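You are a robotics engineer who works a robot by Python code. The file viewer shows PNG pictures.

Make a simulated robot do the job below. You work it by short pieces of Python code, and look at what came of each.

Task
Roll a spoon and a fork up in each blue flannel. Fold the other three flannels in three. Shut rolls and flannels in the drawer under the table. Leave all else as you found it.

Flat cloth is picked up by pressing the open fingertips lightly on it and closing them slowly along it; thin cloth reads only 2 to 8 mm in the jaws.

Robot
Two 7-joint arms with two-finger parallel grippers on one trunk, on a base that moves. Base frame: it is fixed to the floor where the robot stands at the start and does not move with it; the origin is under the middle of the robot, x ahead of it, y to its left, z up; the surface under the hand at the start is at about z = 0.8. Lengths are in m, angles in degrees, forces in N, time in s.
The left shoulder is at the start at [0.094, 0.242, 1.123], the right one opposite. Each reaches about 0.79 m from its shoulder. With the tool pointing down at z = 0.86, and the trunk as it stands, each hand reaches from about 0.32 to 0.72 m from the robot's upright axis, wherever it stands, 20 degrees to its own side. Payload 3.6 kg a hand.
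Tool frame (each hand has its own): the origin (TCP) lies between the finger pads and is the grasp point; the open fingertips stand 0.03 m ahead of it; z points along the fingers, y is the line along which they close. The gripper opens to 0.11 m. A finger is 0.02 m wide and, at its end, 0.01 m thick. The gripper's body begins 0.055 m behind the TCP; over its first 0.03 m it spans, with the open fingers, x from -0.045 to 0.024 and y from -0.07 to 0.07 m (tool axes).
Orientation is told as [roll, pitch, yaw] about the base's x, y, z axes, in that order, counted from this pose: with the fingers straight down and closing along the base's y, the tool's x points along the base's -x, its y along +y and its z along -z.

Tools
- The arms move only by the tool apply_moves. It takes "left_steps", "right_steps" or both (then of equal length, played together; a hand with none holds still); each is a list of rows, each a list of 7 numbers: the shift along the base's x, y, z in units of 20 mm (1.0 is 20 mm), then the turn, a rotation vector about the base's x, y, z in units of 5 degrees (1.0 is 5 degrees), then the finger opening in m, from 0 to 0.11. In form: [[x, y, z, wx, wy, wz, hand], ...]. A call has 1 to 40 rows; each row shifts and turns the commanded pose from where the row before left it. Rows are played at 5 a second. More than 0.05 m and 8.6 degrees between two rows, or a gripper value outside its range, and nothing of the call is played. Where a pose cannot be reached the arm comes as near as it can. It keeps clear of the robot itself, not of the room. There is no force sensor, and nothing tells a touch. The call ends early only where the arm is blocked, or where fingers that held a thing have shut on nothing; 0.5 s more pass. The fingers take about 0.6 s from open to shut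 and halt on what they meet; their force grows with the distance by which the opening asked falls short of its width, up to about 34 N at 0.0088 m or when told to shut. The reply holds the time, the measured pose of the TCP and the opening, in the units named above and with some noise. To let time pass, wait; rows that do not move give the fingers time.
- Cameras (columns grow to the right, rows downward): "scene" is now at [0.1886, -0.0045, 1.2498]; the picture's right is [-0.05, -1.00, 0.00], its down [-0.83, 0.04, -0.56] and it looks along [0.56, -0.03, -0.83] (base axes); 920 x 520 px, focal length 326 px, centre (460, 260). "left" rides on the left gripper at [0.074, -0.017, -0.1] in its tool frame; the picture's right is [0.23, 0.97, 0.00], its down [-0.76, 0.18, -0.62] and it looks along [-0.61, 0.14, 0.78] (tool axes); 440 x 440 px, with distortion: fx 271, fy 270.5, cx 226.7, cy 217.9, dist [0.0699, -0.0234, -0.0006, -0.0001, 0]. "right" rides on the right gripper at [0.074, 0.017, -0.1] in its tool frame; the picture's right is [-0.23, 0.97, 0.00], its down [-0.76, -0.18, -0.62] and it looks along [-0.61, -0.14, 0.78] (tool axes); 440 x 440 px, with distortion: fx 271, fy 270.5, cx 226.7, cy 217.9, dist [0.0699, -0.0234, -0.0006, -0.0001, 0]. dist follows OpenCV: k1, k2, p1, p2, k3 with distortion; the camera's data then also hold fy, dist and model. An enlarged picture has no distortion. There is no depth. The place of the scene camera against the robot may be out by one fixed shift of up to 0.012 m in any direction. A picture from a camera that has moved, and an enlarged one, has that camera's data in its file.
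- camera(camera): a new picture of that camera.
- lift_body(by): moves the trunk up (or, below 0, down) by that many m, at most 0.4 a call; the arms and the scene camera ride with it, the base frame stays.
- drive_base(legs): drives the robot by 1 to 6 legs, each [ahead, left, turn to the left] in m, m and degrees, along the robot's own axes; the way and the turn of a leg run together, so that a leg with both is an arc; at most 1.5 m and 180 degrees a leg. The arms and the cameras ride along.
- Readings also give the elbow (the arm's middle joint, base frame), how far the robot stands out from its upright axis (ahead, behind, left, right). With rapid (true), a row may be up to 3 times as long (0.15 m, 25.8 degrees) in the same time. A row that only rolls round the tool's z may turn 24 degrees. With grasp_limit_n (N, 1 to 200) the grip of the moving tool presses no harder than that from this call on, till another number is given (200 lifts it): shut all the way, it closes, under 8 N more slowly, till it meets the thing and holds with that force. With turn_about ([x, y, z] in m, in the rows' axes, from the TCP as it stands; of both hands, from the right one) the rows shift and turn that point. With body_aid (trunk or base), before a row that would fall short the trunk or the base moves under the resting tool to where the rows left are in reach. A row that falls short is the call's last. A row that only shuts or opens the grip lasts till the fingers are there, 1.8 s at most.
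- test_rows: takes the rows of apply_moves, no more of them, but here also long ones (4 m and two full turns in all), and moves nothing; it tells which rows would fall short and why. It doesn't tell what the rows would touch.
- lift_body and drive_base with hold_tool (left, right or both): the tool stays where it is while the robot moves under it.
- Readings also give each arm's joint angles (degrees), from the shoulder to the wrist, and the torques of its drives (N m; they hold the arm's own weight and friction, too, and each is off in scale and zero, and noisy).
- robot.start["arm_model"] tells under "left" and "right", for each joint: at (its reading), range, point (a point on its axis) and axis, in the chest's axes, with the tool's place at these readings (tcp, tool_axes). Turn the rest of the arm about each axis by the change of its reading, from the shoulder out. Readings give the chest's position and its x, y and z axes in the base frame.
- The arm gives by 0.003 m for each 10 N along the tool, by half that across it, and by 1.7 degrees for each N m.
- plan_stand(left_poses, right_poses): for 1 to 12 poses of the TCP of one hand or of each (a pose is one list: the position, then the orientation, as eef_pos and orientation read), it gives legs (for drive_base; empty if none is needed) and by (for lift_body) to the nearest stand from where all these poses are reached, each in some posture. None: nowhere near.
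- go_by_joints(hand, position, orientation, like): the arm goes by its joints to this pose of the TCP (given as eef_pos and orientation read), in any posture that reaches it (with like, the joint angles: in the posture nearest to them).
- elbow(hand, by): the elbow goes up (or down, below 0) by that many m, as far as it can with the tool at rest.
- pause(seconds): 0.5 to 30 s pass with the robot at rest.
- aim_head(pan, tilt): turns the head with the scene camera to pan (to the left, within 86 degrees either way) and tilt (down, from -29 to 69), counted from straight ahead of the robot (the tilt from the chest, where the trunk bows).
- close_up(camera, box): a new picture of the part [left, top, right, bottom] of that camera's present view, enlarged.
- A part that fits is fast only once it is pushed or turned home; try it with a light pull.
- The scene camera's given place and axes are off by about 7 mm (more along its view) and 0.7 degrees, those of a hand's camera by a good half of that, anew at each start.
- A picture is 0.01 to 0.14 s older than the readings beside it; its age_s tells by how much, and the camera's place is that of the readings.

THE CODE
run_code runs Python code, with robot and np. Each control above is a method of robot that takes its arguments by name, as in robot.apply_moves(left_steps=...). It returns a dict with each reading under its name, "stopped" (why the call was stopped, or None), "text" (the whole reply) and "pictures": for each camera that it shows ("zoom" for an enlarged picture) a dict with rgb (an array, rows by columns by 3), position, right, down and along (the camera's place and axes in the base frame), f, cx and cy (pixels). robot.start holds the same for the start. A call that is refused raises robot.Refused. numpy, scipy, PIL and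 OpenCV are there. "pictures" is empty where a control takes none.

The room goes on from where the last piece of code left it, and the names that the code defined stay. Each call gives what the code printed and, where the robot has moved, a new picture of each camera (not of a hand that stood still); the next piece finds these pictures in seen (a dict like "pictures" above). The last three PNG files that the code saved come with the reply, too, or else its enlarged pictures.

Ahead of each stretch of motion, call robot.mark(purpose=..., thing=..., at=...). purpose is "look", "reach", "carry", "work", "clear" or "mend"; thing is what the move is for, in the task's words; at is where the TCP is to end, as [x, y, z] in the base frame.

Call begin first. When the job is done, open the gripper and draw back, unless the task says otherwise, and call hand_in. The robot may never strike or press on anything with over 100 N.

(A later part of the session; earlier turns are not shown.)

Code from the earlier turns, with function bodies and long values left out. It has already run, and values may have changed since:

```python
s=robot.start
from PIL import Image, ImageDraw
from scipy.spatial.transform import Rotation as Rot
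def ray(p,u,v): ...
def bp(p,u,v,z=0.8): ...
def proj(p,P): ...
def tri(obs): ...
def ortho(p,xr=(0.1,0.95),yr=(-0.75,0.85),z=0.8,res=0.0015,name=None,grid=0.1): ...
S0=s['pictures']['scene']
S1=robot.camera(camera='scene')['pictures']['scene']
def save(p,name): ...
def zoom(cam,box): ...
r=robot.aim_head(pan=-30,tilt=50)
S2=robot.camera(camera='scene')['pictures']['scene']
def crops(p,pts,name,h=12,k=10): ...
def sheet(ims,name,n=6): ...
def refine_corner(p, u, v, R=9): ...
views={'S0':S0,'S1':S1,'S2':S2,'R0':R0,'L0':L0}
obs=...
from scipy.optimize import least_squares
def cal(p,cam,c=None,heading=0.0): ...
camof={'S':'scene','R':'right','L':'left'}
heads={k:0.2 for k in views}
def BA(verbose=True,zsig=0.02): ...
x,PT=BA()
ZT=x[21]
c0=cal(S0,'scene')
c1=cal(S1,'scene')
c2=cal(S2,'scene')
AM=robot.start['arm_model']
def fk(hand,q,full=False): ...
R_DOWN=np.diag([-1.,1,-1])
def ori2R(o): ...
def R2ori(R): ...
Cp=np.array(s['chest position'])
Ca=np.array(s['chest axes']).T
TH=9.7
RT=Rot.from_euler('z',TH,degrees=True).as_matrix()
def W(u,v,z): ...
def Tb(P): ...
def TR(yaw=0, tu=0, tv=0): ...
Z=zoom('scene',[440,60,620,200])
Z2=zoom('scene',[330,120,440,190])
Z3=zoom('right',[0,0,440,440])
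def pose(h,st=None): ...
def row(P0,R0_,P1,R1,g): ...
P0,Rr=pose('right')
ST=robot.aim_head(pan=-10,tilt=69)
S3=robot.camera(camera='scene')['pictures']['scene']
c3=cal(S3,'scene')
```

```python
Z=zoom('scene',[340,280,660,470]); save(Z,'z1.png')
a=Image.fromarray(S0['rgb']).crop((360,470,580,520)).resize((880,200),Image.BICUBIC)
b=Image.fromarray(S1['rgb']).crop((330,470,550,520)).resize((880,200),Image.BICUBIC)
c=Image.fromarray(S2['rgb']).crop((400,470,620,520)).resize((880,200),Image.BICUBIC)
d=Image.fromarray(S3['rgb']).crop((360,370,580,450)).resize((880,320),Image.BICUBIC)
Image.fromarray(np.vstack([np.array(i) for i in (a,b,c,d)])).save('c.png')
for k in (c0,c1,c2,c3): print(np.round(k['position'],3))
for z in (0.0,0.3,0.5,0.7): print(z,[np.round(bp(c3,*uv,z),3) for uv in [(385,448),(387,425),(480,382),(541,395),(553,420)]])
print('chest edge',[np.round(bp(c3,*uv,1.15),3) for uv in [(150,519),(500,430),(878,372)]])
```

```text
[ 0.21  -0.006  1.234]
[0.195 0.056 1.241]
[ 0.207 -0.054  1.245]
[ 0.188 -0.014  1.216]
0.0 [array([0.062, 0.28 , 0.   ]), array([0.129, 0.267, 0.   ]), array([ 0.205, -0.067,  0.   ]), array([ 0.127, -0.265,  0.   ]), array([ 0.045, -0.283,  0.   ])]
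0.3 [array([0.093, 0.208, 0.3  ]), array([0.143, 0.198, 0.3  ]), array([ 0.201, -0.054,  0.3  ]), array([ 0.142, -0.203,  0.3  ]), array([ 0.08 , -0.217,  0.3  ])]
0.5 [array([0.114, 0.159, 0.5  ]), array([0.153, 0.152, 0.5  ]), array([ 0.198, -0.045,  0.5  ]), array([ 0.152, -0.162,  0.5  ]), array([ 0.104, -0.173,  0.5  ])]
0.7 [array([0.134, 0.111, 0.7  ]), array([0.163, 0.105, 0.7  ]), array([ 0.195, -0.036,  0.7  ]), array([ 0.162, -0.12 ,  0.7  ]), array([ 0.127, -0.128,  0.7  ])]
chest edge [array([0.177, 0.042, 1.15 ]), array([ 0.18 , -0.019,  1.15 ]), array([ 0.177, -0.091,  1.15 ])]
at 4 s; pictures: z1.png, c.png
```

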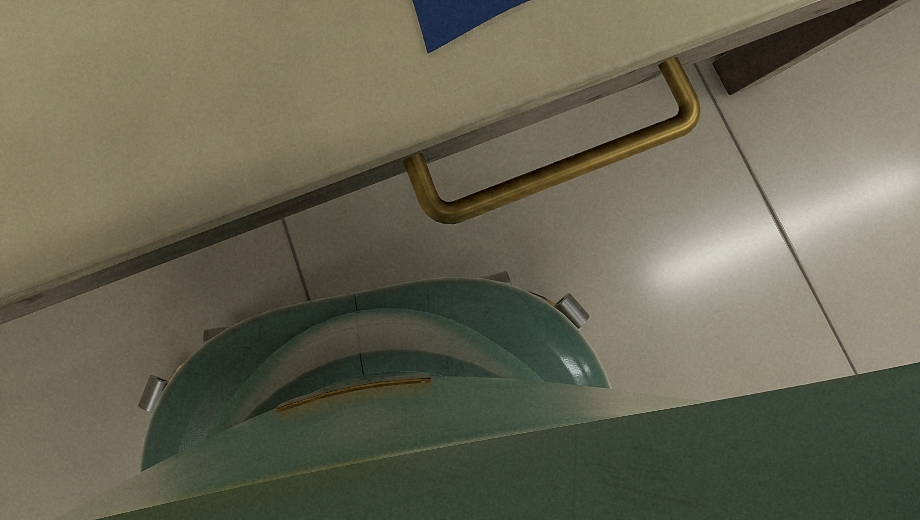

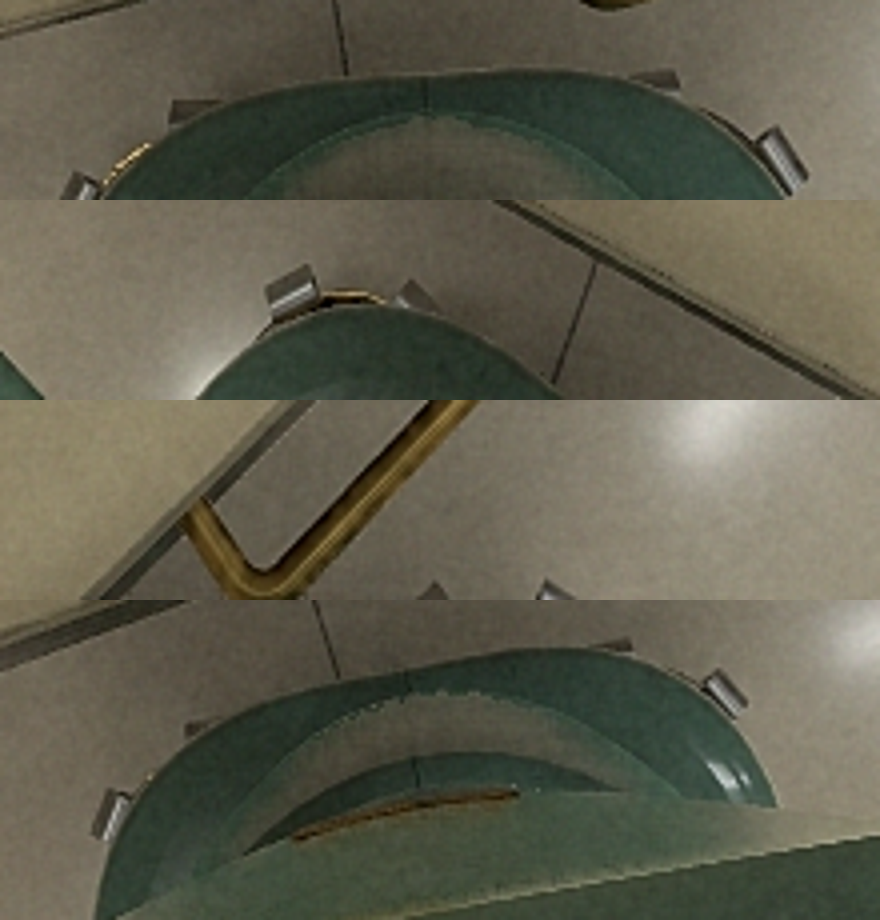

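```python
def ik(hand,P,R,q0,it=60,wn=0.15,qpref=None):
    rg=np.array(AM[hand]['range']);q=np.array(q0,float);mid=rg.mean(1);hw=(rg[:,1]-rg[:,0])/2
    for k in range(it):
        p,T,pts,axs=fk(hand,q,True)
        e=np.r_[P-p,0.25*Rot.from_matrix(R@T.T).as_rotvec()]
        J=np.vstack([np.cross(axs,p-pts).T,0.25*axs.T])
        z=(q-mid)/hw
        g=-(z**9)*wn*(k<it-8)
        Ji=J.T@np.linalg.inv(J@J.T+1e-4*np.eye(6))
        dq=Ji@e+(np.eye(7)-Ji@J)@g
        dq*=min(1,0.3/(np.abs(dq).max()+1e-9))
        q=np.clip(q+np.degrees(dq),rg[:,0]+1,rg[:,1]-1)
    p,T,pts,axs=fk(hand,q,True)
    return q,np.linalg.norm(P-p),np.degrees(Rot.from_matrix(R@T.T).magnitude()),pts
def RR(yaw=0,tu=0,tv=0): return RT.T@TR(yaw,tu,tv)
def ikr(hand,P,R,q0,**k):
    q,e,a,pts=ik(hand,Ca.T@(np.array(P)-Cp),Ca.T@R,q0,**k);return q,e,a,Cp+pts@Ca.T
np.set_printoptions(linewidth=200,suppress=True,precision=3)
qL=s['left_joint angles'];qR=s['right_joint angles']
for hand,yaws,q00,v in (('left',(-90,),qL,0.07),('right',(-90,-270),qR,-0.07)):
  for yaw in yaws:
    for d in (0.40,0.46,0.52):
        q=q00
        for yy in np.linspace(0,yaw,8): q,e,a,pts=ikr(hand,[d,v,0.84],RR(yy),q,it=15)
        qv=q;print(hand,yaw,d,'vertical',np.round(qv),np.round(pts[3],2))
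        for seq in ((15,30,40,50),(-20,-40,-60,-80)):
            q=qv
            for tv in seq:
                q,e,a,pts=ikr(hand,[d,v,0.84],RR(yaw,0,tv),q,it=30)
                if abs(tv)>=40: print('    ',tv,np.round(q),round(e,3),round(a,1),np.round(pts[3],2))
```

```text
left -90 0.4 vertical [  86.   27.  -91.  117.  108. -109.   35.] [0.37 0.36 1.04]
     40 [  86.   20.  -93.   85.  153. -120.   17.] 0.0 0.0 [0.39 0.32 1.04]
     50 [  84.   17.  -93.   76.  163. -130.   19.] 0.009 2.8 [0.39 0.3  1.03]
     -40 [  86.   23. -109.  134.   70. -126.   69.] 0.0 0.0 [0.38 0.34 1.03]
     -60 [  73.   22. -112.  133.   52. -147.   77.] 0.0 0.0 [0.35 0.33 0.97]
     -80 [  57.   24. -110.  126.   12. -142.   62.] 0.0 0.0 [0.3  0.34 0.91]
left -90 0.46 vertical [  85.   25.  -86.  104.  109. -110.   24.] [0.38 0.35 1.04]
     40 [  86.   13.  -90.   66.  158. -131.   13.] 0.0 0.0 [0.39 0.28 1.04]
     50 [  85.    8.  -91.   53.  163. -146.   18.] 0.036 11.6 [0.39 0.25 1.03]
     -40 [  81.   27.  -98.  125.   63. -116.   48.] 0.0 0.0 [0.36 0.36 1.01]
     -60 [  73.   26. -104.  126.   39. -125.   56.] 0.0 0.0 [0.35 0.35 0.97]
     -80 [  64.   25. -107.  120.   11. -128.   56.] 0.0 0.0 [0.32 0.35 0.94]
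left -90 0.52 vertical [  84.   21.  -82.   89.  109. -111.   13.] [0.38 0.32 1.03]
     40 [  86.   -1.  -84.   34.  160. -148.    9.] 0.0 0.0 [0.39 0.21 1.04]
     50 [  86.  -13.  -49.    3.  163. -163.   59.] 0.069 48.4 [0.39 0.15 1.06]
     -40 [  78.   27.  -90.  114.   59. -106.   33.] 0.0 0.0 [0.36 0.36 1.  ]
     -60 [  72.   27.  -96.  117.   32. -109.   40.] 0.0 0.0 [0.34 0.36 0.97]
     -80 [  65.   26. -101.  112.    5. -111.   47.] 0.0 0.0 [0.33 0.35 0.94]
right -90 0.4 vertical [  93.   27.  -98.  117. -134.  100.  -29.] [ 0.38 -0.36  1.07]
     40 [  92.   19. -102.   85.  -98.  112.  -63.] 0.0 0.0 [ 0.39 -0.32  1.07]
     50 [  92.   15. -105.   76.  -93.  119.  -73.] 0.0 0.0 [ 0.4  -0.3   1.06]
     -40 [ 125.   -5. -141.  135. -163.   85.   42.] 0.002 0.6 [ 0.39 -0.19  1.22]
     -60 [ 125.  -22. -146.  134. -163.  105.   60.] 0.025 14.8 [ 0.36 -0.11  1.21]
     -80 [ 116.  -22. -146.  127. -163.  131.   57.] 0.059 34.8 [ 0.37 -0.11  1.17]
right -90 0.46 vertical [  93.   25.  -97.  104. -130.   98.  -39.] [ 0.39 -0.35  1.08]
     40 [  94.   12. -105.   66.  -98.  119.  -79.] 0.0 0.0 [ 0.4  -0.28  1.08]
     50 [  94.    6. -111.   53.  -95.  130.  -93.] 0.0 0.0 [ 0.4  -0.25  1.07]
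     -40 [ 120.    6. -137.  125. -163.   81.   25.] 0.0 0.0 [ 0.4  -0.26  1.2 ]
     -60 [ 128.  -22. -146.  127. -163.   91.   60.] 0.037 10.9 [ 0.36 -0.11  1.23]
     -80 [ 120.  -22. -146.  121. -163.  117.   58.] 0.03 30.5 [ 0.37 -0.11  1.19]
right -90 0.52 vertical [  94.   21.  -96.   89. -127.   97.  -50.] [ 0.39 -0.33  1.08]
     40 [  94.   -2. -112.   34. -102.  132. -104.] 0.0 0.0 [ 0.4  -0.21  1.07]
     50 [  89.  -16. -139.    5. -100.  162. -141.] 0.014 4.4 [ 0.38 -0.14  1.04]
     -40 [ 115.   13. -132.  114. -160.   76.   12.] 0.0 0.0 [ 0.4  -0.29  1.17]
     -60 [ 126.  -17. -146.  118. -163.   82.   53.] 0.058 10.7 [ 0.37 -0.14  1.22]
     -80 [ 121.  -22. -146.  114. -163.  105.   58.] 0.052 27.8 [ 0.37 -0.11  1.19]
right -270 0.4 vertical [  80.   27.  -84.  117. -149.  117.  139.] [ 0.36 -0.36  1.01]
     40 [  88.   20.  -95.   85. -105.  117.  116.] 0.0 0.0 [ 0.39 -0.32  1.05]
     50 [  89.   16. -101.   76.  -98.  122.  107.] 0.0 0.0 [ 0.39 -0.3   1.05]
     -40 [ 103.   17. -122.  136. -163.  110.  171.] 0.059 22.3 [ 0.4  -0.31  1.12]
     -60 [ 112.    1. -135.  141. -163.  124.  171.] 0.108 47.5 [ 0.41 -0.23  1.16]
     -80 [ 115.  -22. -146.  136. -163.  143.  171.] 0.119 63.3 [ 0.38 -0.11  1.16]
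right -270 0.46 vertical [  81.   25.  -83.  104. -146.  114.  130.] [ 0.37 -0.35  1.02]
     40 [  92.   12. -101.   66. -103.  122.  101.] 0.0 0.0 [ 0.4  -0.28  1.07]
     50 [  93.    6. -109.   53.  -97.  132.   87.] 0.0 0.0 [ 0.4  -0.25  1.07]
     -40 [ 103.   20. -120.  126. -163.   99.  171.] 0.04 14.0 [ 0.4  -0.33  1.12]
     -60 [ 111.    9. -134.  133. -163.  111.  171.] 0.106 41.2 [ 0.4  -0.27  1.15]
     -80 [ 116.  -12. -146.  133. -163.  128.  171.] 0.124 60.9 [ 0.39 -0.16  1.17]
right -270 0.52 vertical [  84.   21.  -82.   89. -143.  111.  121.] [ 0.38 -0.32  1.03]
     40 [  94.   -1. -110.   34. -105.  133.   76.] 0.0 0.0 [ 0.4  -0.21  1.07]
     50 [  89.  -16. -139.    5. -100.  162.   39.] 0.014 4.4 [ 0.38 -0.14  1.04]
     -40 [ 103.   21. -118.  114. -163.   88.  171.] 0.019 6.1 [ 0.39 -0.33  1.11]
     -60 [ 109.   14. -132.  123. -163.   99.  171.] 0.097 34.3 [ 0.4  -0.3   1.14]
     -80 [ 116.   -2. -146.  126. -163.  114.  171.] 0.136 57.8 [ 0.4  -0.21  1.17]
at 4 s; pictures: none, as the robot has not moved
```

```python
def basepose(st=None):
    st=st or ST;x,y,h=st['robot x, y, heading'];p=Tb([x,y,0]);return p[0],p[1],h-TH
def leg_to(u,v,hd,st=None):
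    u0,v0,h0=basepose(st);d=Rot.from_euler('z',-h0,degrees=True).apply([u-u0,v-v0,0])[:2];th=np.radians(hd-h0)
    if abs(th)<1e-4: w=d
    else: w=np.linalg.solve([[np.sin(th)/th,-(1-np.cos(th))/th],[(1-np.cos(th))/th,np.sin(th)/th]],d)
    return [float(w[0]),float(w[1]),float(hd-h0)]
def snap(cam='scene'):
    return cal(robot.camera(camera=cam)['pictures'][cam],cam,heading=ST['robot x, y, heading'][2])
def zoomc(cam,box):
    return cal(zoom(cam,[int(b) for b in box]),cam,heading=ST['robot x, y, heading'][2])
def tcam(p):
    q=dict(p)
    for k in('position','right','down','along'): q[k]=RT.T@np.array(p[k])
    return q
robot.mark(purpose='reach',thing='spoon',at=list(W(0.53,-0.48,0.9)))
lg=leg_to(-0.01,-0.24,0);print(lg)
ST=robot.drive_base(legs=[lg]);print(ST['text']);print(basepose())
ST=robot.aim_head(pan=-12,tilt=56)
S4=robot.camera(camera='scene')['pictures']['scene'];R4=robot.camera(camera='right')['pictures']['right'];L4=robot.camera(camera='left')['pictures']['left']
c4=cal(S4,'scene',heading=ST['robot x, y, heading'][2])
ortho(tcam(c4),name='o0.png',xr=(0.2,0.95),yr=(-0.75,0.4),z=ZT,res=0.001)
```

```text
[0.008865712628524097, -0.2396852147875046, 9.5]
t: 6.6
left_eef_pos: [0.4982, -0.0474, 1.0344]
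left_orientation: [-0.4, 0.2, 9.4]
left_grip_width: 0.1099
left_joint angles: [116.0, 30.0, -89.8, 99.4, 142.6, -116.4, 108.9]
left_joint torques: [14.75, -0.71, 7.02, -1.26, 0.08, -0.09, -0.15]
left_elbow: [0.332, 0.1901, 1.1921]
right_eef_pos: [0.4039, -0.4167, 1.0082]
right_orientation: [0.0, -0.4, 9.6]
right_grip_width: 0.1099
right_joint angles: [112.4, 64.2, -82.5, 141.1, -115.0, 119.6, -142.6]
right_joint torques: [7.91, -1.62, 5.06, -1.72, -0.01, -0.06, -0.04]
right_elbow: [0.362, -0.7001, 1.156]
trunk travel left (down, up): [-0.24, 0.523]
robot x, y, heading: [0.0265, -0.2367, 9.6]
stands out: [0.55, 0.28, 0.43, 0.57]
chest position: [0.103, -0.2269, 1.1266]
chest axes: [[0.9648, 0.162, -0.2073], [-0.1656, 0.9862, 0.0004], [0.2045, 0.0339, 0.9783]]
head pan, tilt: [-10.1, 68.7]
(np.float64(-0.013760294212181494), np.float64(-0.2377809796918042), -0.09999999999999964)
at 8 s; pictures: scene, right, left, o0.png
```

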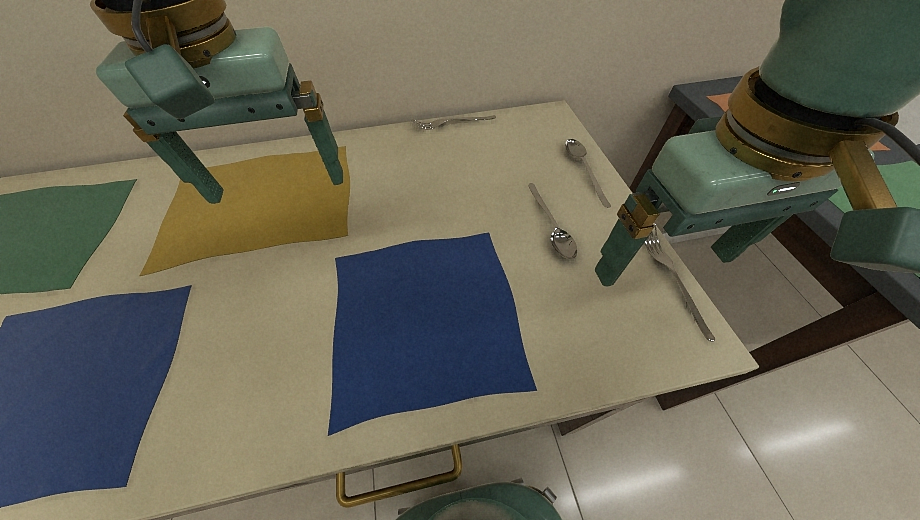

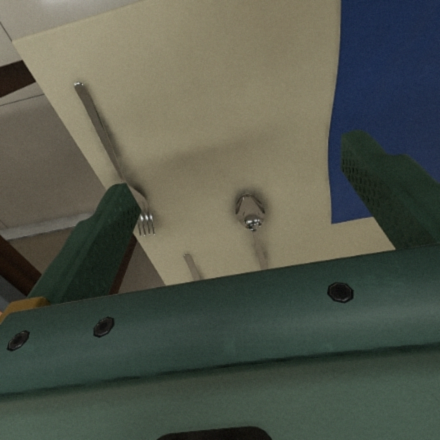

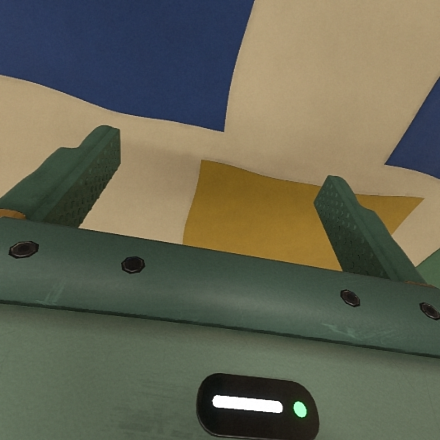

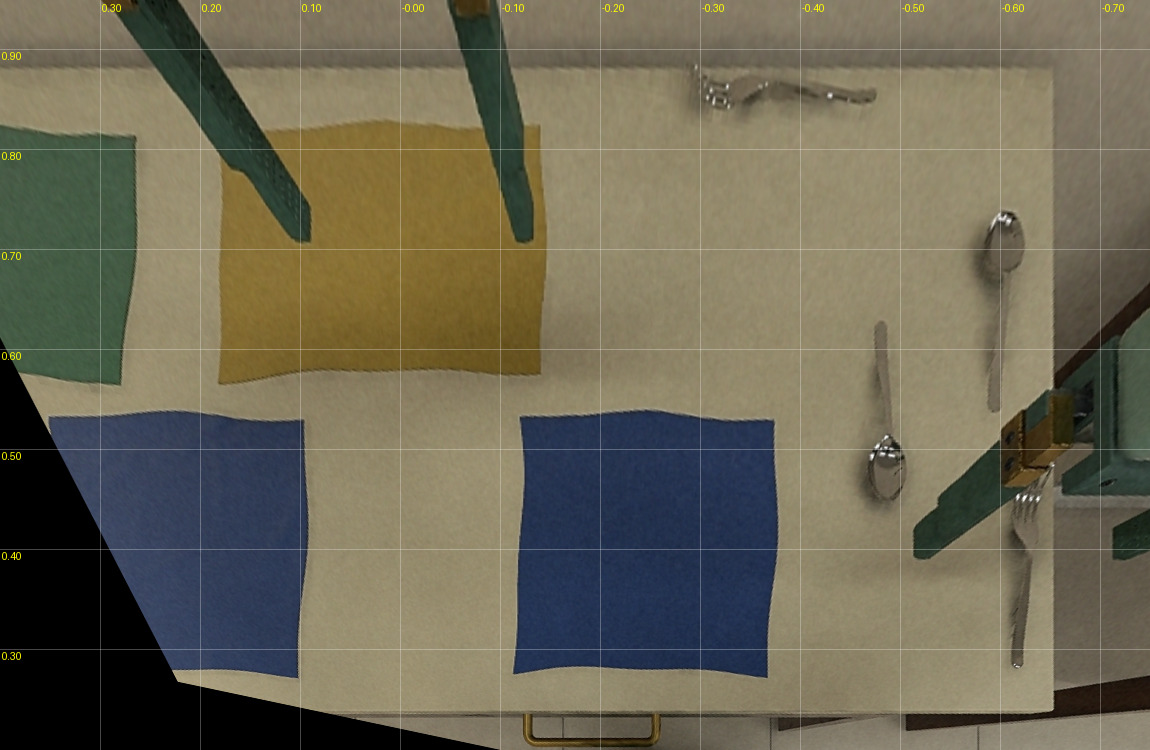

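```python
def addview(k,p,d,hd=None):
    views[k]=p;heads[k]=ST['robot x, y, heading'][2] if hd is None else hd;obs[k]={}
    for n,(u,v) in d.items():
        try: uu,vv=refine_corner(p,u,v)
        except Exception: uu,vv=1e3,1e3
        if np.hypot(uu-u,vv-v)<3.5: obs[k][n]=(uu,vv)
        else: print('drop',k,n,uu,vv)
addview('S3',S3,{'b1FL':(431,148),'b1FR':(579,106),'b1NR':(662,239),'b1NL':(488,298),'b2FL':(113,242),'b2FR':(294,191),'b2NR':(323,362),'b2NL':(98,441),'yNL':(233,189),'yNR':(435,125),'yFR':(394,30),'yFL':(220,75),'gNR':(165,209),'gFR':(172,90),'rFR':(68,258),'rNR':(51,451)},0.2)
addview('S4',S4,{'b1FL':(335,257),'b1FR':(489,232),'b1NR':(537,390),'b1NL':(328,436),'b2FR':(191,285),'b2NR':(126,487),'yNL':(140,275),'yNR':(347,236),'gNR':(71,289),'gFR':(137,179)})
addview('R4',R4,{'b1FR':(331,224)})
addview('L4',L4,{'b1FL':(224,132),'yNR':(201,159),'yNL':(424,198),'b2FR':(384,165)})
x,PT=BA()
CAL={'scene':x[:9],'left':x[9:15],'right':x[15:21]};ZT=x[21]
for n in PT: print(n,np.round(Tb([*PT[n],0])[:2],4))
Za=zoomc('scene',[505,170,625,275]); save(Za,'z1.png')
Zb=zoomc('scene',[620,215,740,350]); save(Zb,'z2.png')
Zc=zoomc('right',[50,60,300,310]); save(Zc,'z3.png')
```

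```text
z 0.8027324447962115 +- 0.0038518359273153223 rms 0.2343895320231801
[ 0.009 -0.016  0.007 -0.005 -0.005  0.018  0.005 -0.003 -0.002] [-0.003  0.006 -0.001  0.005  0.005 -0.001] [ 0.003 -0.002  0.002 -0.001 -0.005 -0.   ]
b1FL [ 0.537 -0.114]
b1FR [ 0.533 -0.373]
b1NL [ 0.275 -0.107]
b1NR [ 0.272 -0.366]
b2FL [0.536 0.365]
b2FR [0.533 0.105]
b2NL [0.274 0.371]
b2NR [0.271 0.112]
gFL [0.832 0.603]
gFR [0.821 0.277]
gNL [0.579 0.62 ]
gNR [0.568 0.292]
rFL [0.522 0.751]
rFR [0.534 0.424]
rNR [0.281 0.421]
yFL [0.822 0.194]
yFR [ 0.832 -0.134]
yNL [0.568 0.193]
yNR [ 0.58  -0.136]
at 8 s; pictures: z1.png, z2.png, z3.png
```

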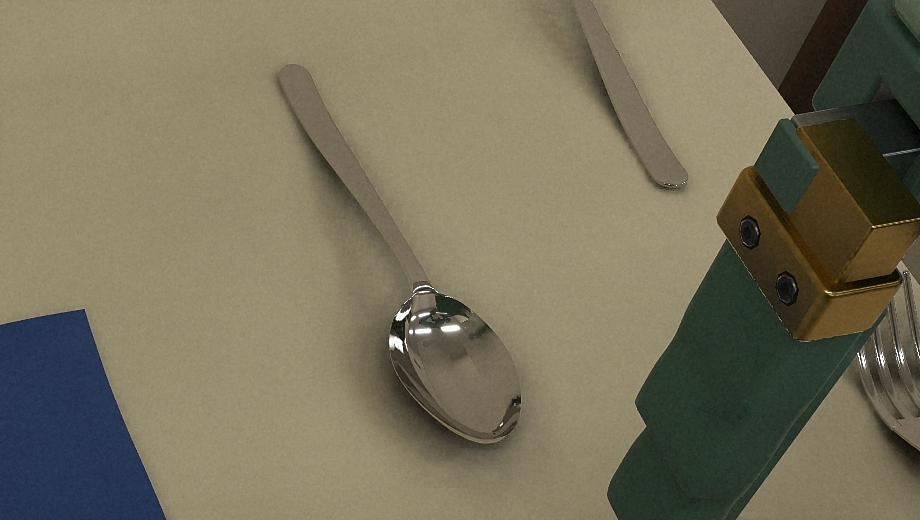

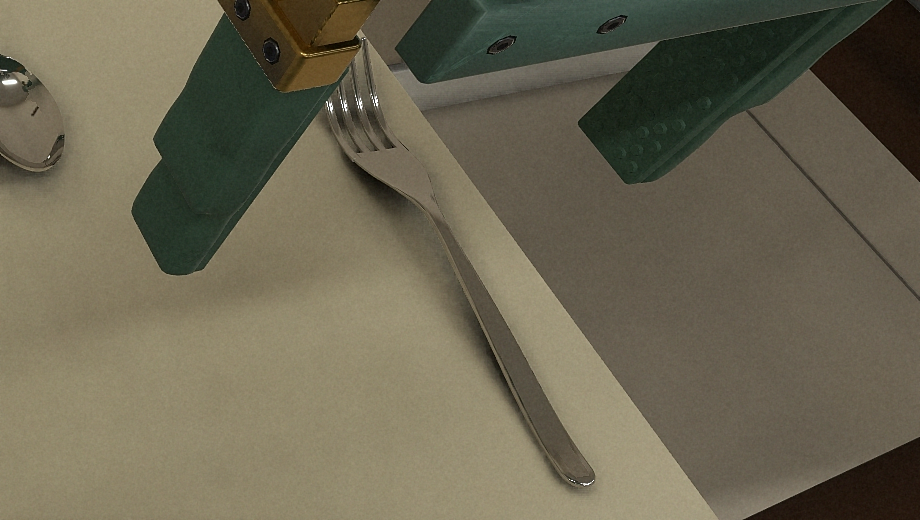

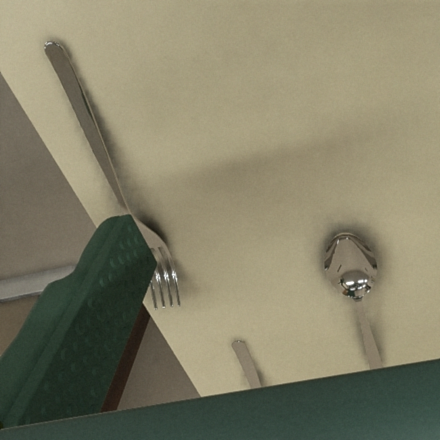

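```python
def T3(o):
    P,e=tri(o);return np.round(Tb(P),4),e
print('spoon tip',T3([(Za,503,441),(Zc,345,233)]))
print('spoon neck',T3([(Za,423,290),(Zc,357,298)]))
print('spoon end',Tb(bp(Za,291,65,0.806)))
print('fork end',T3([(Zb,583,486),(Zc,50,42)]))
print('fork neck',T3([(Zb,433,213),(Zc,128,210)]))
print('fork tine outer',T3([(Zb,362,36),(Zc,155,309)]))
print('spoonA end',T3([(Za,675,187),(Zc,237,340)]))
print('bowl w',Tb(bp(Za,390,350,0.812)),Tb(bp(Za,519,385,0.812)))
def ikw(hand,P,R,q0,st=None,**k):
    st=st or ST;C=np.array(st['chest position']);A=np.array(st['chest axes']).T
    q,e,a,pts=ik(hand,A.T@(np.array(P)-C),A.T@R,q0,**k);return q,e,a,(C+pts@A.T)@RT
qm=[86,27,-91,117,108,-109,35]
for nm,P,R in [('spoon hover',W(0.53,-0.485,0.92),TR(0)),('spoon',W(0.53,-0.485,0.835),TR(0)),('fork',W(0.39,-0.62,0.835),TR(0)),('place',W(0.46,-0.26,0.835),TR(90)),('spoonA',W(0.65,-0.6,0.835),TR(0))]:
    q,e,a,pts=ikw('right',P,R,qm);print(nm,np.round(q),round(e,3),round(a,1),pts[3])
```

```text
spoon tip (array([ 0.438, -0.48 ,  0.823]), [array([0.1, 0.6]), array([-0. ,  0.3])])
spoon neck (array([ 0.507, -0.483,  0.815]), [array([-0. ,  0.4]), array([-0.1,  0.2])])
spoon end [ 0.631 -0.481  0.806]
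fork end (array([ 0.284, -0.627,  0.794]), [array([1.5, 1.4]), array([0.8, 1. ])])
fork neck (array([ 0.393, -0.626,  0.81 ]), [array([0.3, 1.6]), array([0.2, 0.9])])
fork tine outer (array([ 0.481, -0.645,  0.814]), [array([ 0.1, -0.4]), array([ 0. , -0.2])])
spoonA end (array([ 0.543, -0.597,  0.802]), [array([ 0.1, -0.5]), array([ 0. , -0.2])])
bowl w [ 0.487 -0.465  0.812] [ 0.465 -0.5    0.812]
spoon hover [ 101.   45.  -91.   95.  123. -107.   84.] 0.0 0.0 [ 0.32  -0.684  1.118]
spoon [  88.   44.  -88.   92.  111. -100.   79.] 0.0 0.0 [ 0.319 -0.678  1.066]
fork [ 82.  79. -87. 120. 106. -92.  69.] 0.0 0.0 [ 0.162 -0.784  1.095]
place [  87.   15.  -89.   95.  109. -107.   23.] 0.0 0.0 [ 0.379 -0.537  1.042]
spoonA [  88.   28.  -77.   36.  109. -101.   38.] 0.0 0.0 [ 0.363 -0.605  1.061]
at 8 s; pictures: none, as the robot has not moved
```

```python
Zd=zoomc('scene',[545,128,635,218]); save(Zd,'z1.png')
Ph=W(0.60,-0.60,0.93);Rh=TR(0)
qh,e,a,pts=ikw('right',Ph,Rh,qm);print(np.round(qh),e,a)
q0=np.array(ST['right_joint angles'])
C=np.array(ST['chest position']);A=np.array(ST['chest axes']).T
for t in np.linspace(0,1,9):
    P,T=fk('right',q0+(qh-q0)*t);print(round(t,2),Tb(C+A@P),Tb(A@T[:,2]))
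```

```text
[  99.   45.  -84.   67.  123. -112.   59.] 2.486410087150353e-16 4.688372452732725e-14
0.0 [ 0.327 -0.478  1.009] [ 0.008 -0.001 -1.   ]
0.12 [ 0.337 -0.398  1.034] [-0.17   0.451 -0.876]
0.25 [ 0.38  -0.331  1.105] [-0.167  0.851 -0.497]
0.38 [ 0.477 -0.317  1.183] [ 0.13   0.99  -0.053]
0.5 [ 0.603 -0.37   1.213] [0.593 0.791 0.151]
0.62 [ 0.698 -0.463  1.165] [ 0.918  0.394 -0.038]
0.75 [ 0.72  -0.547  1.066] [ 0.877  0.055 -0.478]
0.88 [ 0.673 -0.59   0.975] [ 0.495 -0.064 -0.867]
1.0 [ 0.6  -0.6   0.93] [-0. -0. -1.]
at 8 s; pictures: z1.png
```

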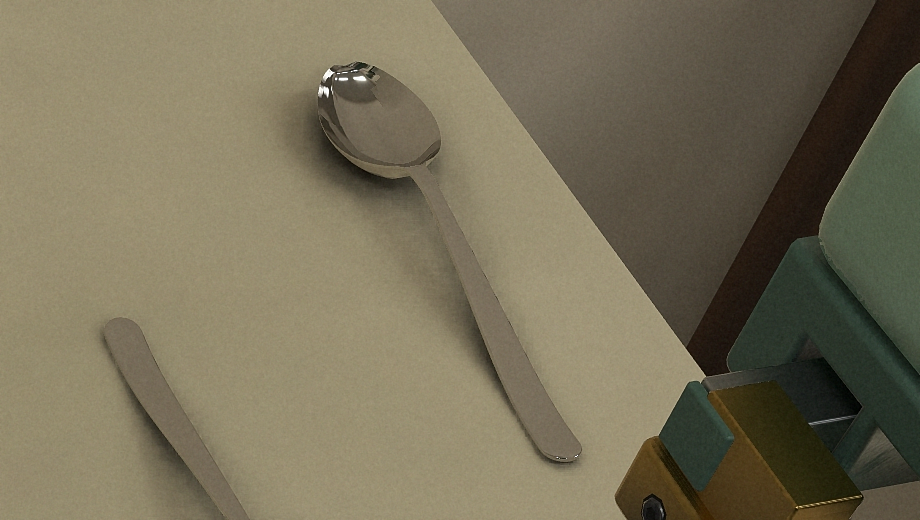

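```python
print('neck',Tb(bp(Zd,420,170,0.816)),'end',Tb(bp(Zd,566,461,0.804)),'tip',Tb(bp(Zd,345,63,0.822)))
Ph=W(0.635,-0.603,0.92)
qh,e,a,pts=ikw('right',Ph,Rh,qm)
robot.mark(purpose='reach',thing='spoon',at=list(W(0.64,-0.603,0.835)))
try:
    ST=robot.go_by_joints(hand='right',position=list(Ph),orientation=list(R2ori(Rh)),like=list(qh));print(ST['text'])
except robot.Refused as e: print('refused',e)
```

```text
neck [ 0.667 -0.599  0.816] end [ 0.541 -0.595  0.804] tip [ 0.722 -0.593  0.822]
t: 14.2
left_eef_pos: [0.498, -0.0466, 1.0343]
left_orientation: [-0.4, 0.2, 9.4]
left_grip_width: 0.1099
left_joint angles: [115.9, 30.0, -89.8, 99.4, 142.5, -116.4, 108.8]
left_joint torques: [14.67, -0.71, 7.14, -1.24, 0.01, -0.06, -0.16]
left_elbow: [0.3321, 0.19, 1.1929]
right_eef_pos: [0.7274, -0.4873, 0.9206]
right_orientation: [0.0, 0.0, 9.6]
right_grip_width: 0.1099
right_joint angles: [95.7, 36.3, -78.4, 51.3, 118.6, -113.8, 51.7]
right_joint torques: [16.46, 0.79, 5.08, 1.13, 0.06, -0.04, 0.03]
right_elbow: [0.4521, -0.577, 1.1001]
trunk travel left (down, up): [-0.24, 0.523]
robot x, y, heading: [0.0264, -0.2363, 9.6]
stands out: [0.71, 0.28, 0.44, 0.47]
chest position: [0.1026, -0.2262, 1.1272]
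chest axes: [[0.9649, 0.162, -0.2067], [-0.1655, 0.9862, 0.0001], [0.2039, 0.0341, 0.9784]]
head pan, tilt: [-11.9, 56.0]
at 14 s; pictures: scene, right
```

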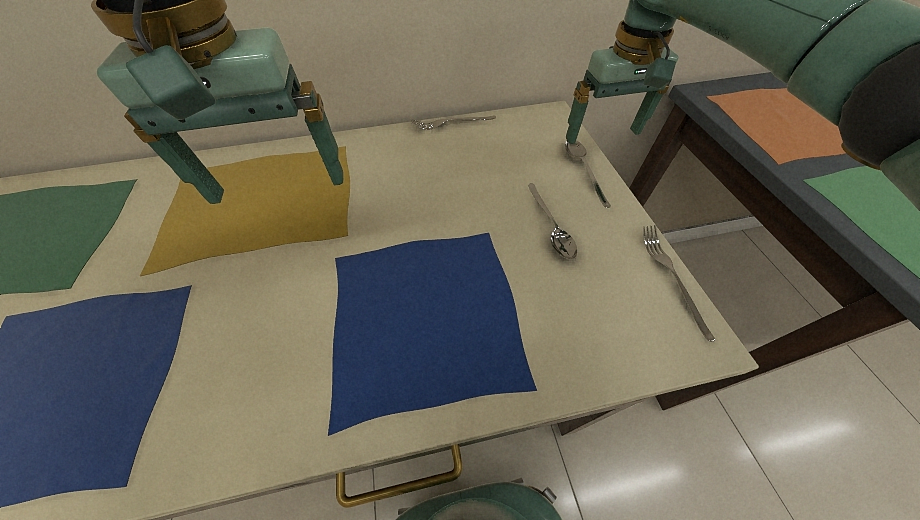

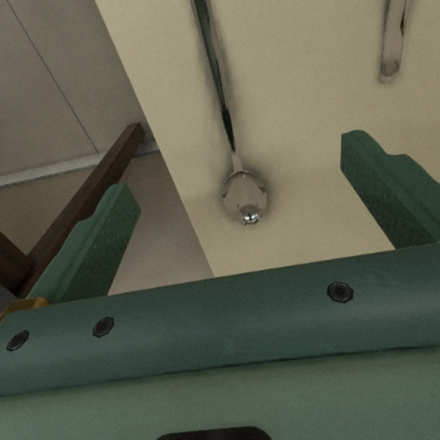

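```python
HD=lambda: ST['robot x, y, heading'][2]
S5=robot.camera(camera='scene')['pictures']['scene'];R5=robot.camera(camera='right')['pictures']['right']
c5=cal(S5,'scene',heading=HD());r5=cal(R5,'right')
print('wall',Tb(bp(c5,672,243,0)),Tb(bp(c5,750,229,0)),Tb(bp(r5,2,187,0)),Tb(bp(r5,95,166,0)))
def tips(h,st=None,w=None):
    st=st or ST;P,R=pose(h,st);w=st[h+'_grip_width'] if w is None else w
    return [P+R@np.array([sx*0.01,sy*w/2,0.03]) for sy in(-1,1) for sx in(-1,1)]
def draw(p,pts,name,k=1,col=(255,0,0)):
    I=Image.fromarray(p['rgb']);I=I.resize((I.width*k,I.height*k),Image.BICUBIC);D=ImageDraw.Draw(I)
    for P in pts:
        u,v=proj(p,P)*k;D.ellipse([u-2,v-2,u+2,v+2],fill=col)
    I.save(name)
draw(r5,tips('right'),'a.png',2)
print(proj(R5,np.array(tips('right'))),proj(r5,np.array(tips('right'))))
Ze=zoomc('right',[160,80,320,240]);save(Ze,'z1.png')
Zf=zoomc('scene',[545,70,685,170]);draw(Zf,tips('right'),'z2.png')
```

```text
wall [ 0.909 -1.409  0.   ] [ 0.904 -1.819  0.   ] [ 0.957 -1.664  0.   ] [ 0.952 -1.235  0.   ]
[[142.396 209.726]
 [127.1   181.518]
 [331.439 172.743]
 [332.021 137.706]] [[143.781 218.66 ]
 [128.597 191.207]
 [332.71  182.119]
 [333.196 147.986]]
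at 14 s; pictures: a.png, z1.png, z2.png
```

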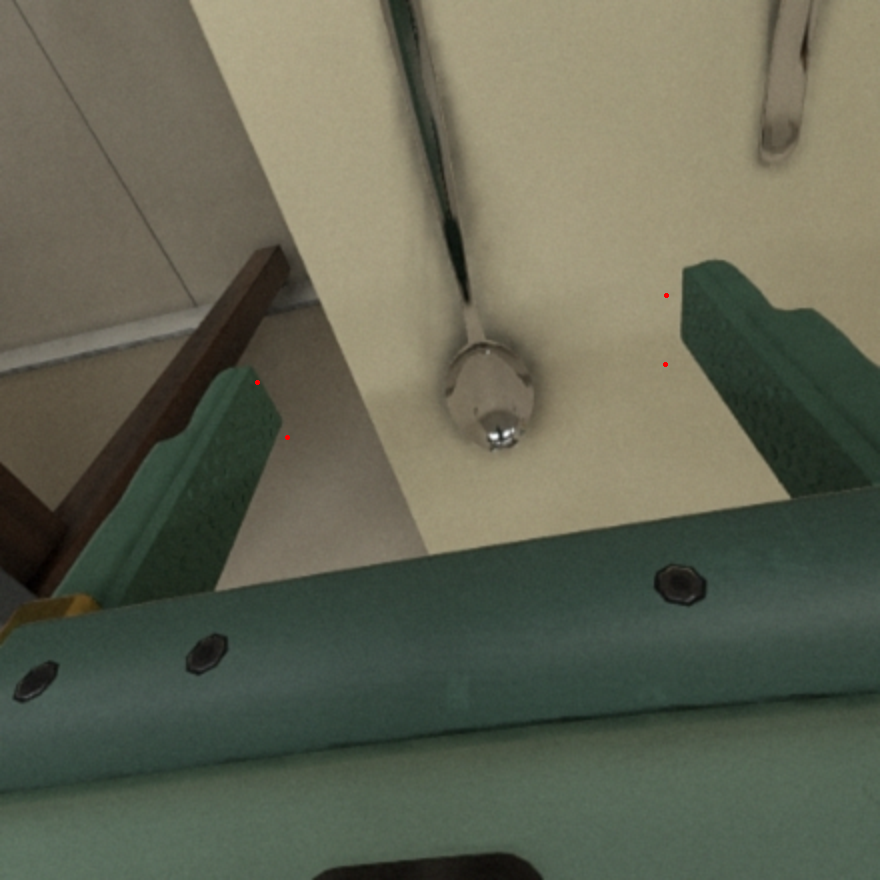

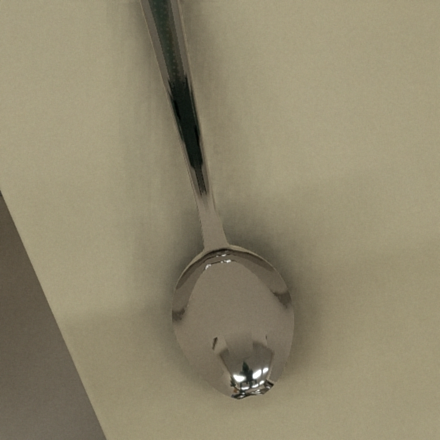

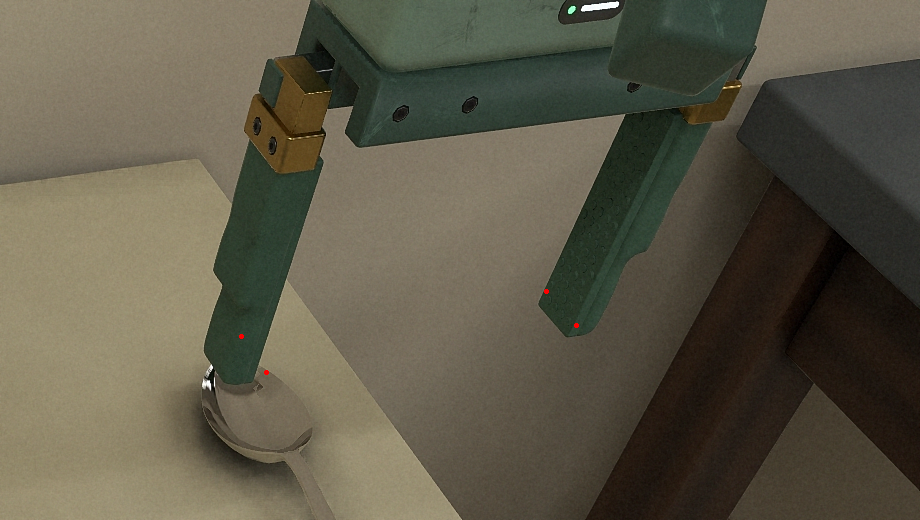

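```python
def grid_crop(p,box,k,name=None):
    I=Image.fromarray(p['rgb']).crop(box).resize(((box[2]-box[0])*k,(box[3]-box[1])*k),Image.BICUBIC)
    I=Image.fromarray(np.clip((np.array(I)/255.)**0.7*255,0,255).astype(np.uint8));D=ImageDraw.Draw(I,'RGBA')
    for u in range((box[0]+9)//10*10,box[2],10): D.line([((u-box[0])*k,0),((u-box[0])*k,I.height)],fill=(255,255,255,60));D.text(((u-box[0])*k+2,0),str(u),fill=(255,255,0,255))
    for v in range((box[1]+9)//10*10,box[3],10): D.line([(0,(v-box[1])*k),(I.width,(v-box[1])*k)],fill=(255,255,255,60));D.text((0,(v-box[1])*k),str(v),fill=(255,255,0,255))
    if name: I.save(name)
    return np.array(I)
sheet([grid_crop(R5,(100,170,160,230),8),grid_crop(R5,(320,120,380,180),8),grid_crop(L4,(85,115,145,175),8),grid_crop(L4,(295,165,355,225),8)],'c.png',n=2)
Zg=zoom('scene',[170,120,370,230]);draw(cal(Zg,'scene',heading=HD()),tips('left'),'z2.png')
print(proj(L4,np.array(tips('left'))))
```

```text
[[123.632 174.729]
 [123.249 140.132]
 [311.38  211.374]
 [326.608 183.477]]
at 14 s; pictures: c.png, z2.png
```

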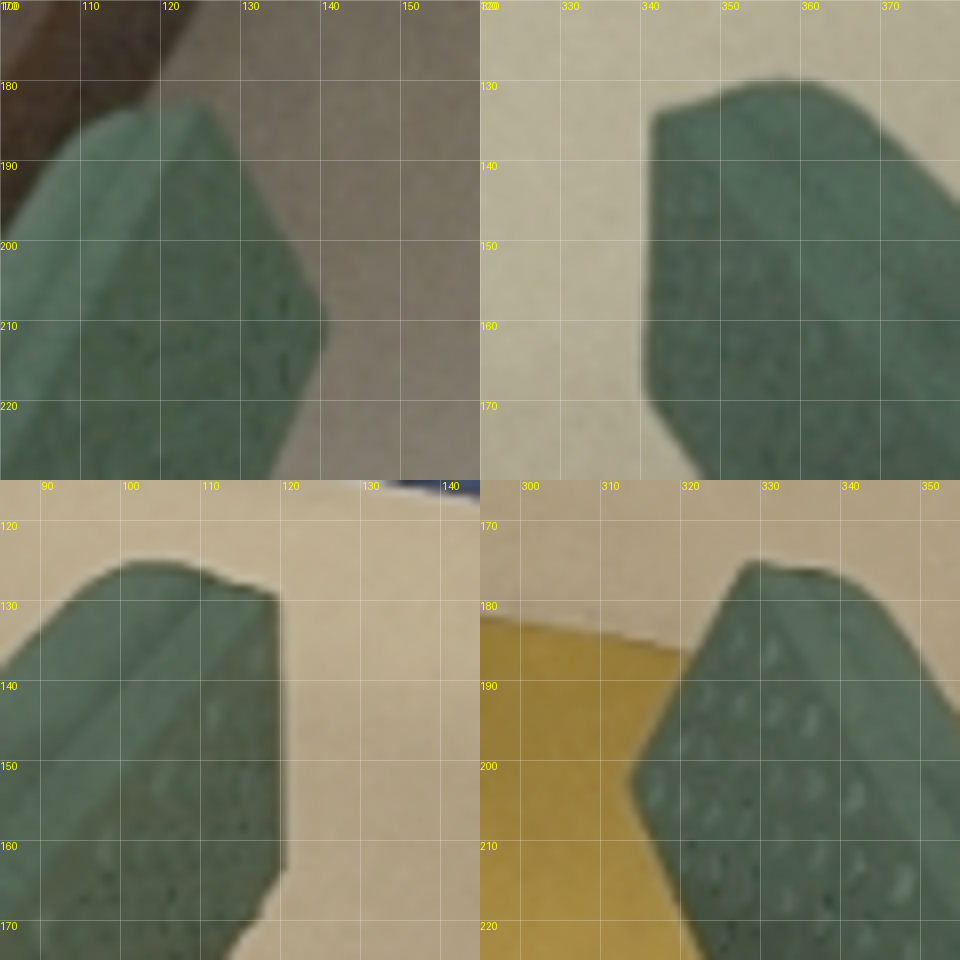

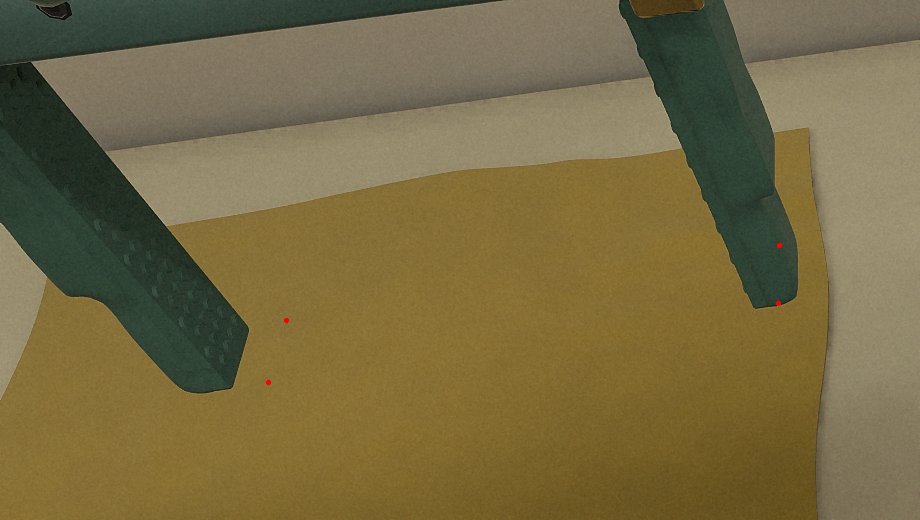

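```python
Zf=zoom('scene',[545,70,685,170])
tl,tr=tips('left'),tips('right')
known=[] # (picture,cam,heading,point,uv,sigma m)
for P,uv in zip(tr,[(141.3,210.5),(125.5,182.5),(340.3,169.3),(341.5,134.3)]): known.append((R5,'right',0,P,uv,0.0012))
L5=robot.camera(camera='left')['pictures']['left']
for P,uv in zip(tl,[(121,164),(120,129.3),(313,202.5),(328,175)]): known.append((L5,'left',0,P,uv,0.0012))
for P,uv in zip(tl[1:],[(754,308),(249,329),(233,388)]): known.append((Zg,'scene',HD(),P,uv,0.003))
for P,uv in zip([tr[0],tr[1],tr[3]],[(538,304),(568,337),(255,383)]): known.append((Zf,'scene',HD(),P,uv,0.003))
def BA(verbose=True,z0=0.802,zsig=0.01):
    names=sorted({n for k in obs for n in obs[k]});ks=list(obs)
    x0=[]
    for n in names:
        k=[k for k in obs if n in obs[k]][0];x0+=list(bp(views[k],*obs[k][n])[:2])
    nv=len(ks);x0=np.r_[np.zeros(21),0.8,np.zeros(3*nv),x0];o=22+3*nv
    sig=np.r_[[0.008]*3,0.004,0.004,0.008,[0.005]*3,([0.005]*3+[0.003]*3)*2]
    def f(x):
        C={'scene':x[:9],'left':x[9:15],'right':x[15:21]};out=[x[:21]/sig,[(x[21]-z0)/zsig]]
        for j,k in enumerate(ks):
            cam=camof[k[0]];q=cal(views[k],cam,C[cam],heads[k]);d=x[22+3*j:25+3*j];q['position']=q['position']+d
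            out.append(d/(0.0005 if cam=='scene' else 0.002))
            for n,uv in obs[k].items():
                i=names.index(n);out.append((proj(q,[x[o+2*i],x[o+1+2*i],x[21]])-0.5-uv)/(0.5 if cam=='scene' else 0.8))
        for p,cam,hd,P,uv,sg in known:
            q=cal(p,cam,C[cam],hd);out.append((proj(q,P)-uv)/q['f']*np.linalg.norm(P-q['position'])/sg)
        return np.concatenate(out)
    r=least_squares(f,x0,loss='soft_l1');x=r.x
    cov=np.linalg.inv(r.jac.T@r.jac)
    if verbose:
        print('z',x[21],'+-',cov[21,21]**.5,'rms',np.sqrt(np.mean(r.fun[22:]**2)));print(np.round(r.fun[-2*len(known):],1))
        print(np.round(x[:9]*1e3,1),np.round(x[9:15]*1e3,1),np.round(x[15:21]*1e3,1))
    return x,{n:x[o+2*i:o+2+2*i] for i,n in enumerate(names)}
x,PT=BA()
CAL={'scene':x[:9],'left':x[9:15],'right':x[15:21]};ZT=x[21]
for n in PT: print(n,np.round(Tb([*PT[n],0])[:2],4),end='; ')
Ze=zoomc('right',[160,80,320,240]);Zd=zoomc('scene',[545,128,635,218]);Zh=zoomc('right',[120,0,320,200])
print('\nneck',T3([(Ze,217,249),(Zd,419,171)]))
for z in(0.805,0.81,0.815): print(z,Tb(bp(Ze,160,0,z)),Tb(bp(Ze,196,165,z)))
print('end',Tb(bp(Zd,566,461,0.804)))
```

```text
z 0.8031005119491137 +- 0.0015704378459446937 rms 0.3372834888078304
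[ 0.4  0.1  0.3 -0.5 -0.2  1.  -0.1  0.   0.2  0.3  0.4 -0.4 -0.7  0.3 -0.3 -0.4 -0.1  0.6  0.5  0.3  0.2  0.7  0.3 -0.8  0.3 -0.5  0.3 -0.4]
[  9.4 -16.4   6.2  -4.8  -4.4  17.6  10.4  -8.1  -3.4] [-3.8  3.9 -1.9 -0.2  4.3  1.9] [ 2.6 -5.3  2.3 -1.  -0.3  6.6]
b1FL [ 0.539 -0.12 ]; b1FR [ 0.536 -0.378]; b1NL [ 0.278 -0.113]; b1NR [ 0.275 -0.371]; b2FL [0.538 0.357]; b2FR [0.535 0.099]; b2NL [0.277 0.363]; b2NR [0.274 0.105]; gFL [0.832 0.595]; gFR [0.822 0.269]; gNL [0.581 0.611]; gNR [0.57  0.284]; rFL [0.523 0.741]; rFR [0.536 0.415]; rNR [0.284 0.412]; yFL [0.823 0.187]; yFR [ 0.834 -0.14 ]; yNL [0.57  0.186]; yNR [ 0.582 -0.141]; 
neck (array([ 0.674, -0.605,  0.814]), [array([-1.5, -1.3]), array([-1.4, -1.1])])
0.805 [ 0.605 -0.605  0.805] [ 0.651 -0.606  0.805]
0.81 [ 0.604 -0.604  0.81 ] [ 0.649 -0.605  0.81 ]
0.815 [ 0.603 -0.604  0.815] [ 0.647 -0.605  0.815]
end [ 0.545 -0.6    0.804]
at 14 s; pictures: 049_zoom.png, 050_zoom.png, 051_zoom.png
```

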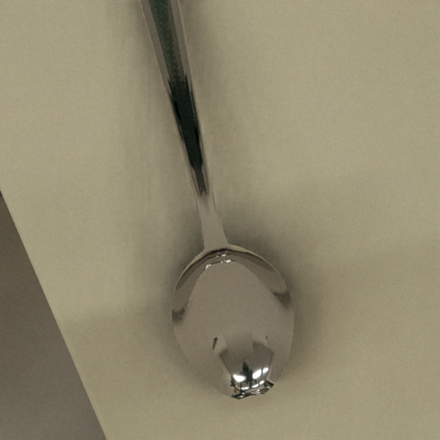

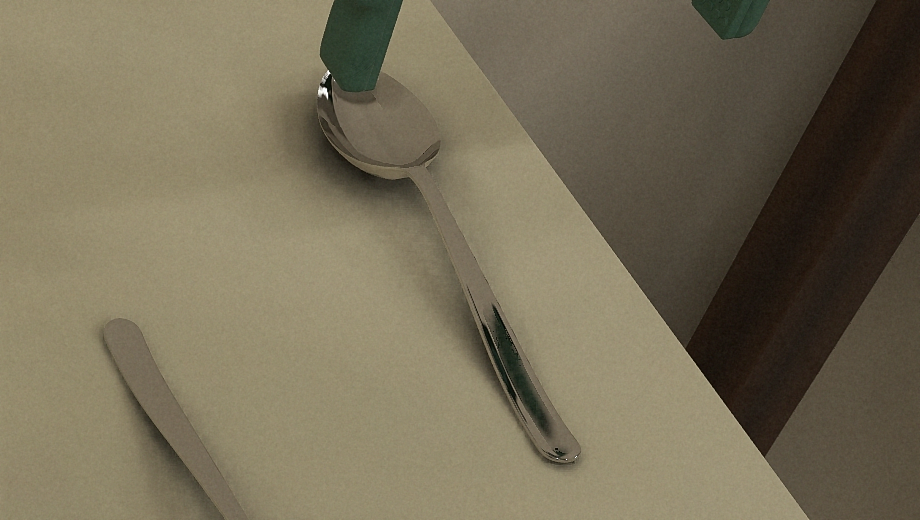

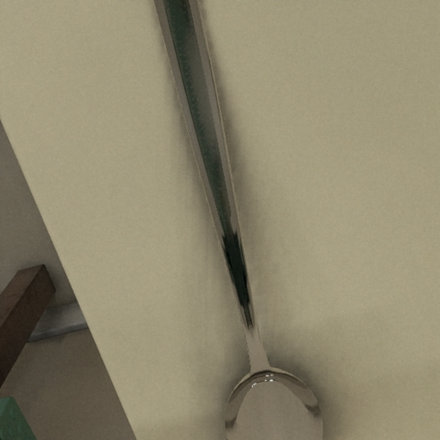

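```python
from scipy.interpolate import PchipInterpolator
from scipy.spatial.transform import Slerp
CMD={}
def sync(*hs):
    for h in hs:
        P,R=pose(h);g=CMD[h][2] if h in CMD else 0.11;CMD[h]=(P,R,g)
sync('left','right');CMD['right']=(Ph.copy(),Rh.copy(),0.11)
def wp(u,v,z,yaw=0,tv=0,g=None,tu=0,tip=False):
    R=TR(yaw,tu,tv);P=W(u,v,z)
    if tip: P=P-0.03*R[:,2]
    return (P,R,g)
def plan(paths,speed=0.18,wspeed=38,gspeed=0.12,ease=True,smooth=True,start=None):
    st=start or CMD;hs=list(paths);n=len(paths[hs[0]]);full={}
    for h in hs:
        L=[st[h]]
        for P,R,g in paths[h]: L.append((P,R,L[-1][2] if g is None else g))
        full[h]=L
    sp=np.broadcast_to(speed,n)
    dt=[max(max(np.linalg.norm(full[h][i+1][0]-full[h][i][0])/sp[i],np.degrees(Rot.from_matrix(full[h][i+1][1]@full[h][i][1].T).magnitude())/wspeed,abs(full[h][i+1][2]-full[h][i][2])/gspeed,0.02) for h in hs) for i in range(n)]
    T=np.r_[0,np.cumsum(dt)];N=max(1,int(np.ceil(T[-1]/0.2-1e-6)))
    while True:
        w=np.ones(N+(1 if ease and N>1 else 0))
        if ease and N>1: w[0]=w[-1]=0.5
        ts=np.r_[0,np.cumsum(w)]/w.sum()*T[-1];ts[-1]=T[-1];rows={};ok=True;poses={}
        for h in hs:
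            Ps=np.array([p[0] for p in full[h]])
            Pi=PchipInterpolator(T,Ps@RT)(ts)@RT.T if smooth and n>1 else np.stack([np.interp(ts,T,Ps[:,k]) for k in range(3)],1)
            Ri=Slerp(T,Rot.from_matrix([p[1] for p in full[h]]))(ts).as_matrix();gi=np.interp(ts,T,[p[2] for p in full[h]])
            rows[h]=[[float(a) for a in row(Pi[i],Ri[i],Pi[i+1],Ri[i+1],gi[i+1])] for i in range(len(ts)-1)];poses[h]=list(zip(Pi,Ri,gi))
            a=np.array(rows[h])
            if np.linalg.norm(a[:,:3],axis=1).max()>2.45 or np.linalg.norm(a[:,3:6],axis=1).max()>1.69: ok=False
        if ok: return rows,poses
        N+=1
def brief(st=None):
    st=st or ST;o=f"t={st['t']} stopped={st['stopped']}"
    for h in('left','right'):
        P,R=pose(h,st);d=Tb(P-CMD[h][0])*1e3
        o+=f"\n {h[0].upper()} tcp{np.round(Tb(P),4).tolist()} err{np.round(d,1).tolist()}mm {np.degrees(Rot.from_matrix(R@CMD[h][1].T).magnitude()):.1f}deg w={st[h+'_grip_width']} q={np.round(st[h+'_joint angles']).astype(int).tolist()} tq={st[h+'_joint torques']}"
    print(o)
def test(L=None,R=None,**k):
    rows,_=plan({h:p for h,p in(('left',L),('right',R)) if p},**k)
    t=robot.test_rows(**{h+'_steps':r[:40] for h,r in rows.items()})['text'];print(len(list(rows.values())[0]),'rows:',t);return t
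def go(L=None,R=None,quiet=False,extra={},**k):
    global ST
    rows,poses=plan({h:p for h,p in(('left',L),('right',R)) if p},**k)
    n=len(list(rows.values())[0])
    for i in range(0,n,40):
        ST=robot.apply_moves(**{h+'_steps':r[i:i+40] for h,r in rows.items()},**extra)
        for h in rows: CMD[h]=poses[h][min(i+40,n)]
        if ST['stopped']:
            print('STOPPED',ST['text']);brief();raise RuntimeError('stopped')
    if not quiet: brief()
def grip(L=None,R=None,n=1,**extra):
    global ST
    a={}
    for h,g in(('left',L),('right',R)):
        if g is not None:
            g0=CMD[h][2];a[h+'_steps']=[[0,0,0,0,0,0,float(g0+(g-g0)*(i+1)/n)] for i in range(n)];CMD[h]=(CMD[h][0],CMD[h][1],g)
    ST=robot.apply_moves(**a,**extra);brief()
robot.mark(purpose='reach',thing='spoon',at=list(W(0.645,-0.605,0.835)))
p=[wp(0.645,-0.605,0.87,-1,g=0.035),wp(0.645,-0.605,0.835,-1)]
test(R=p,speed=[0.12,0.07])
go(R=p,speed=[0.12,0.07])
```

```text
7 rows: every row is in reach
t=16.1 stopped=None
 L tcp[0.483, -0.1297, 1.0343] err[0.0, 0.1, 0.0]mm 0.0deg w=0.1099 q=[116, 30, -90, 99, 142, -116, 109] tq=[14.46, -0.83, 7.13, -1.19, 0.02, -0.07, -0.15]
 R tcp[0.6448, -0.6051, 0.8352] err[-0.2, -0.1, 0.2]mm 0.1deg w=0.0345 q=[88, 31, -77, 40, 110, -102, 40] tq=[16.28, 1.37, 4.22, 1.54, -0.06, 0.06, 0.07]
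at 16 s; pictures: scene, right
```

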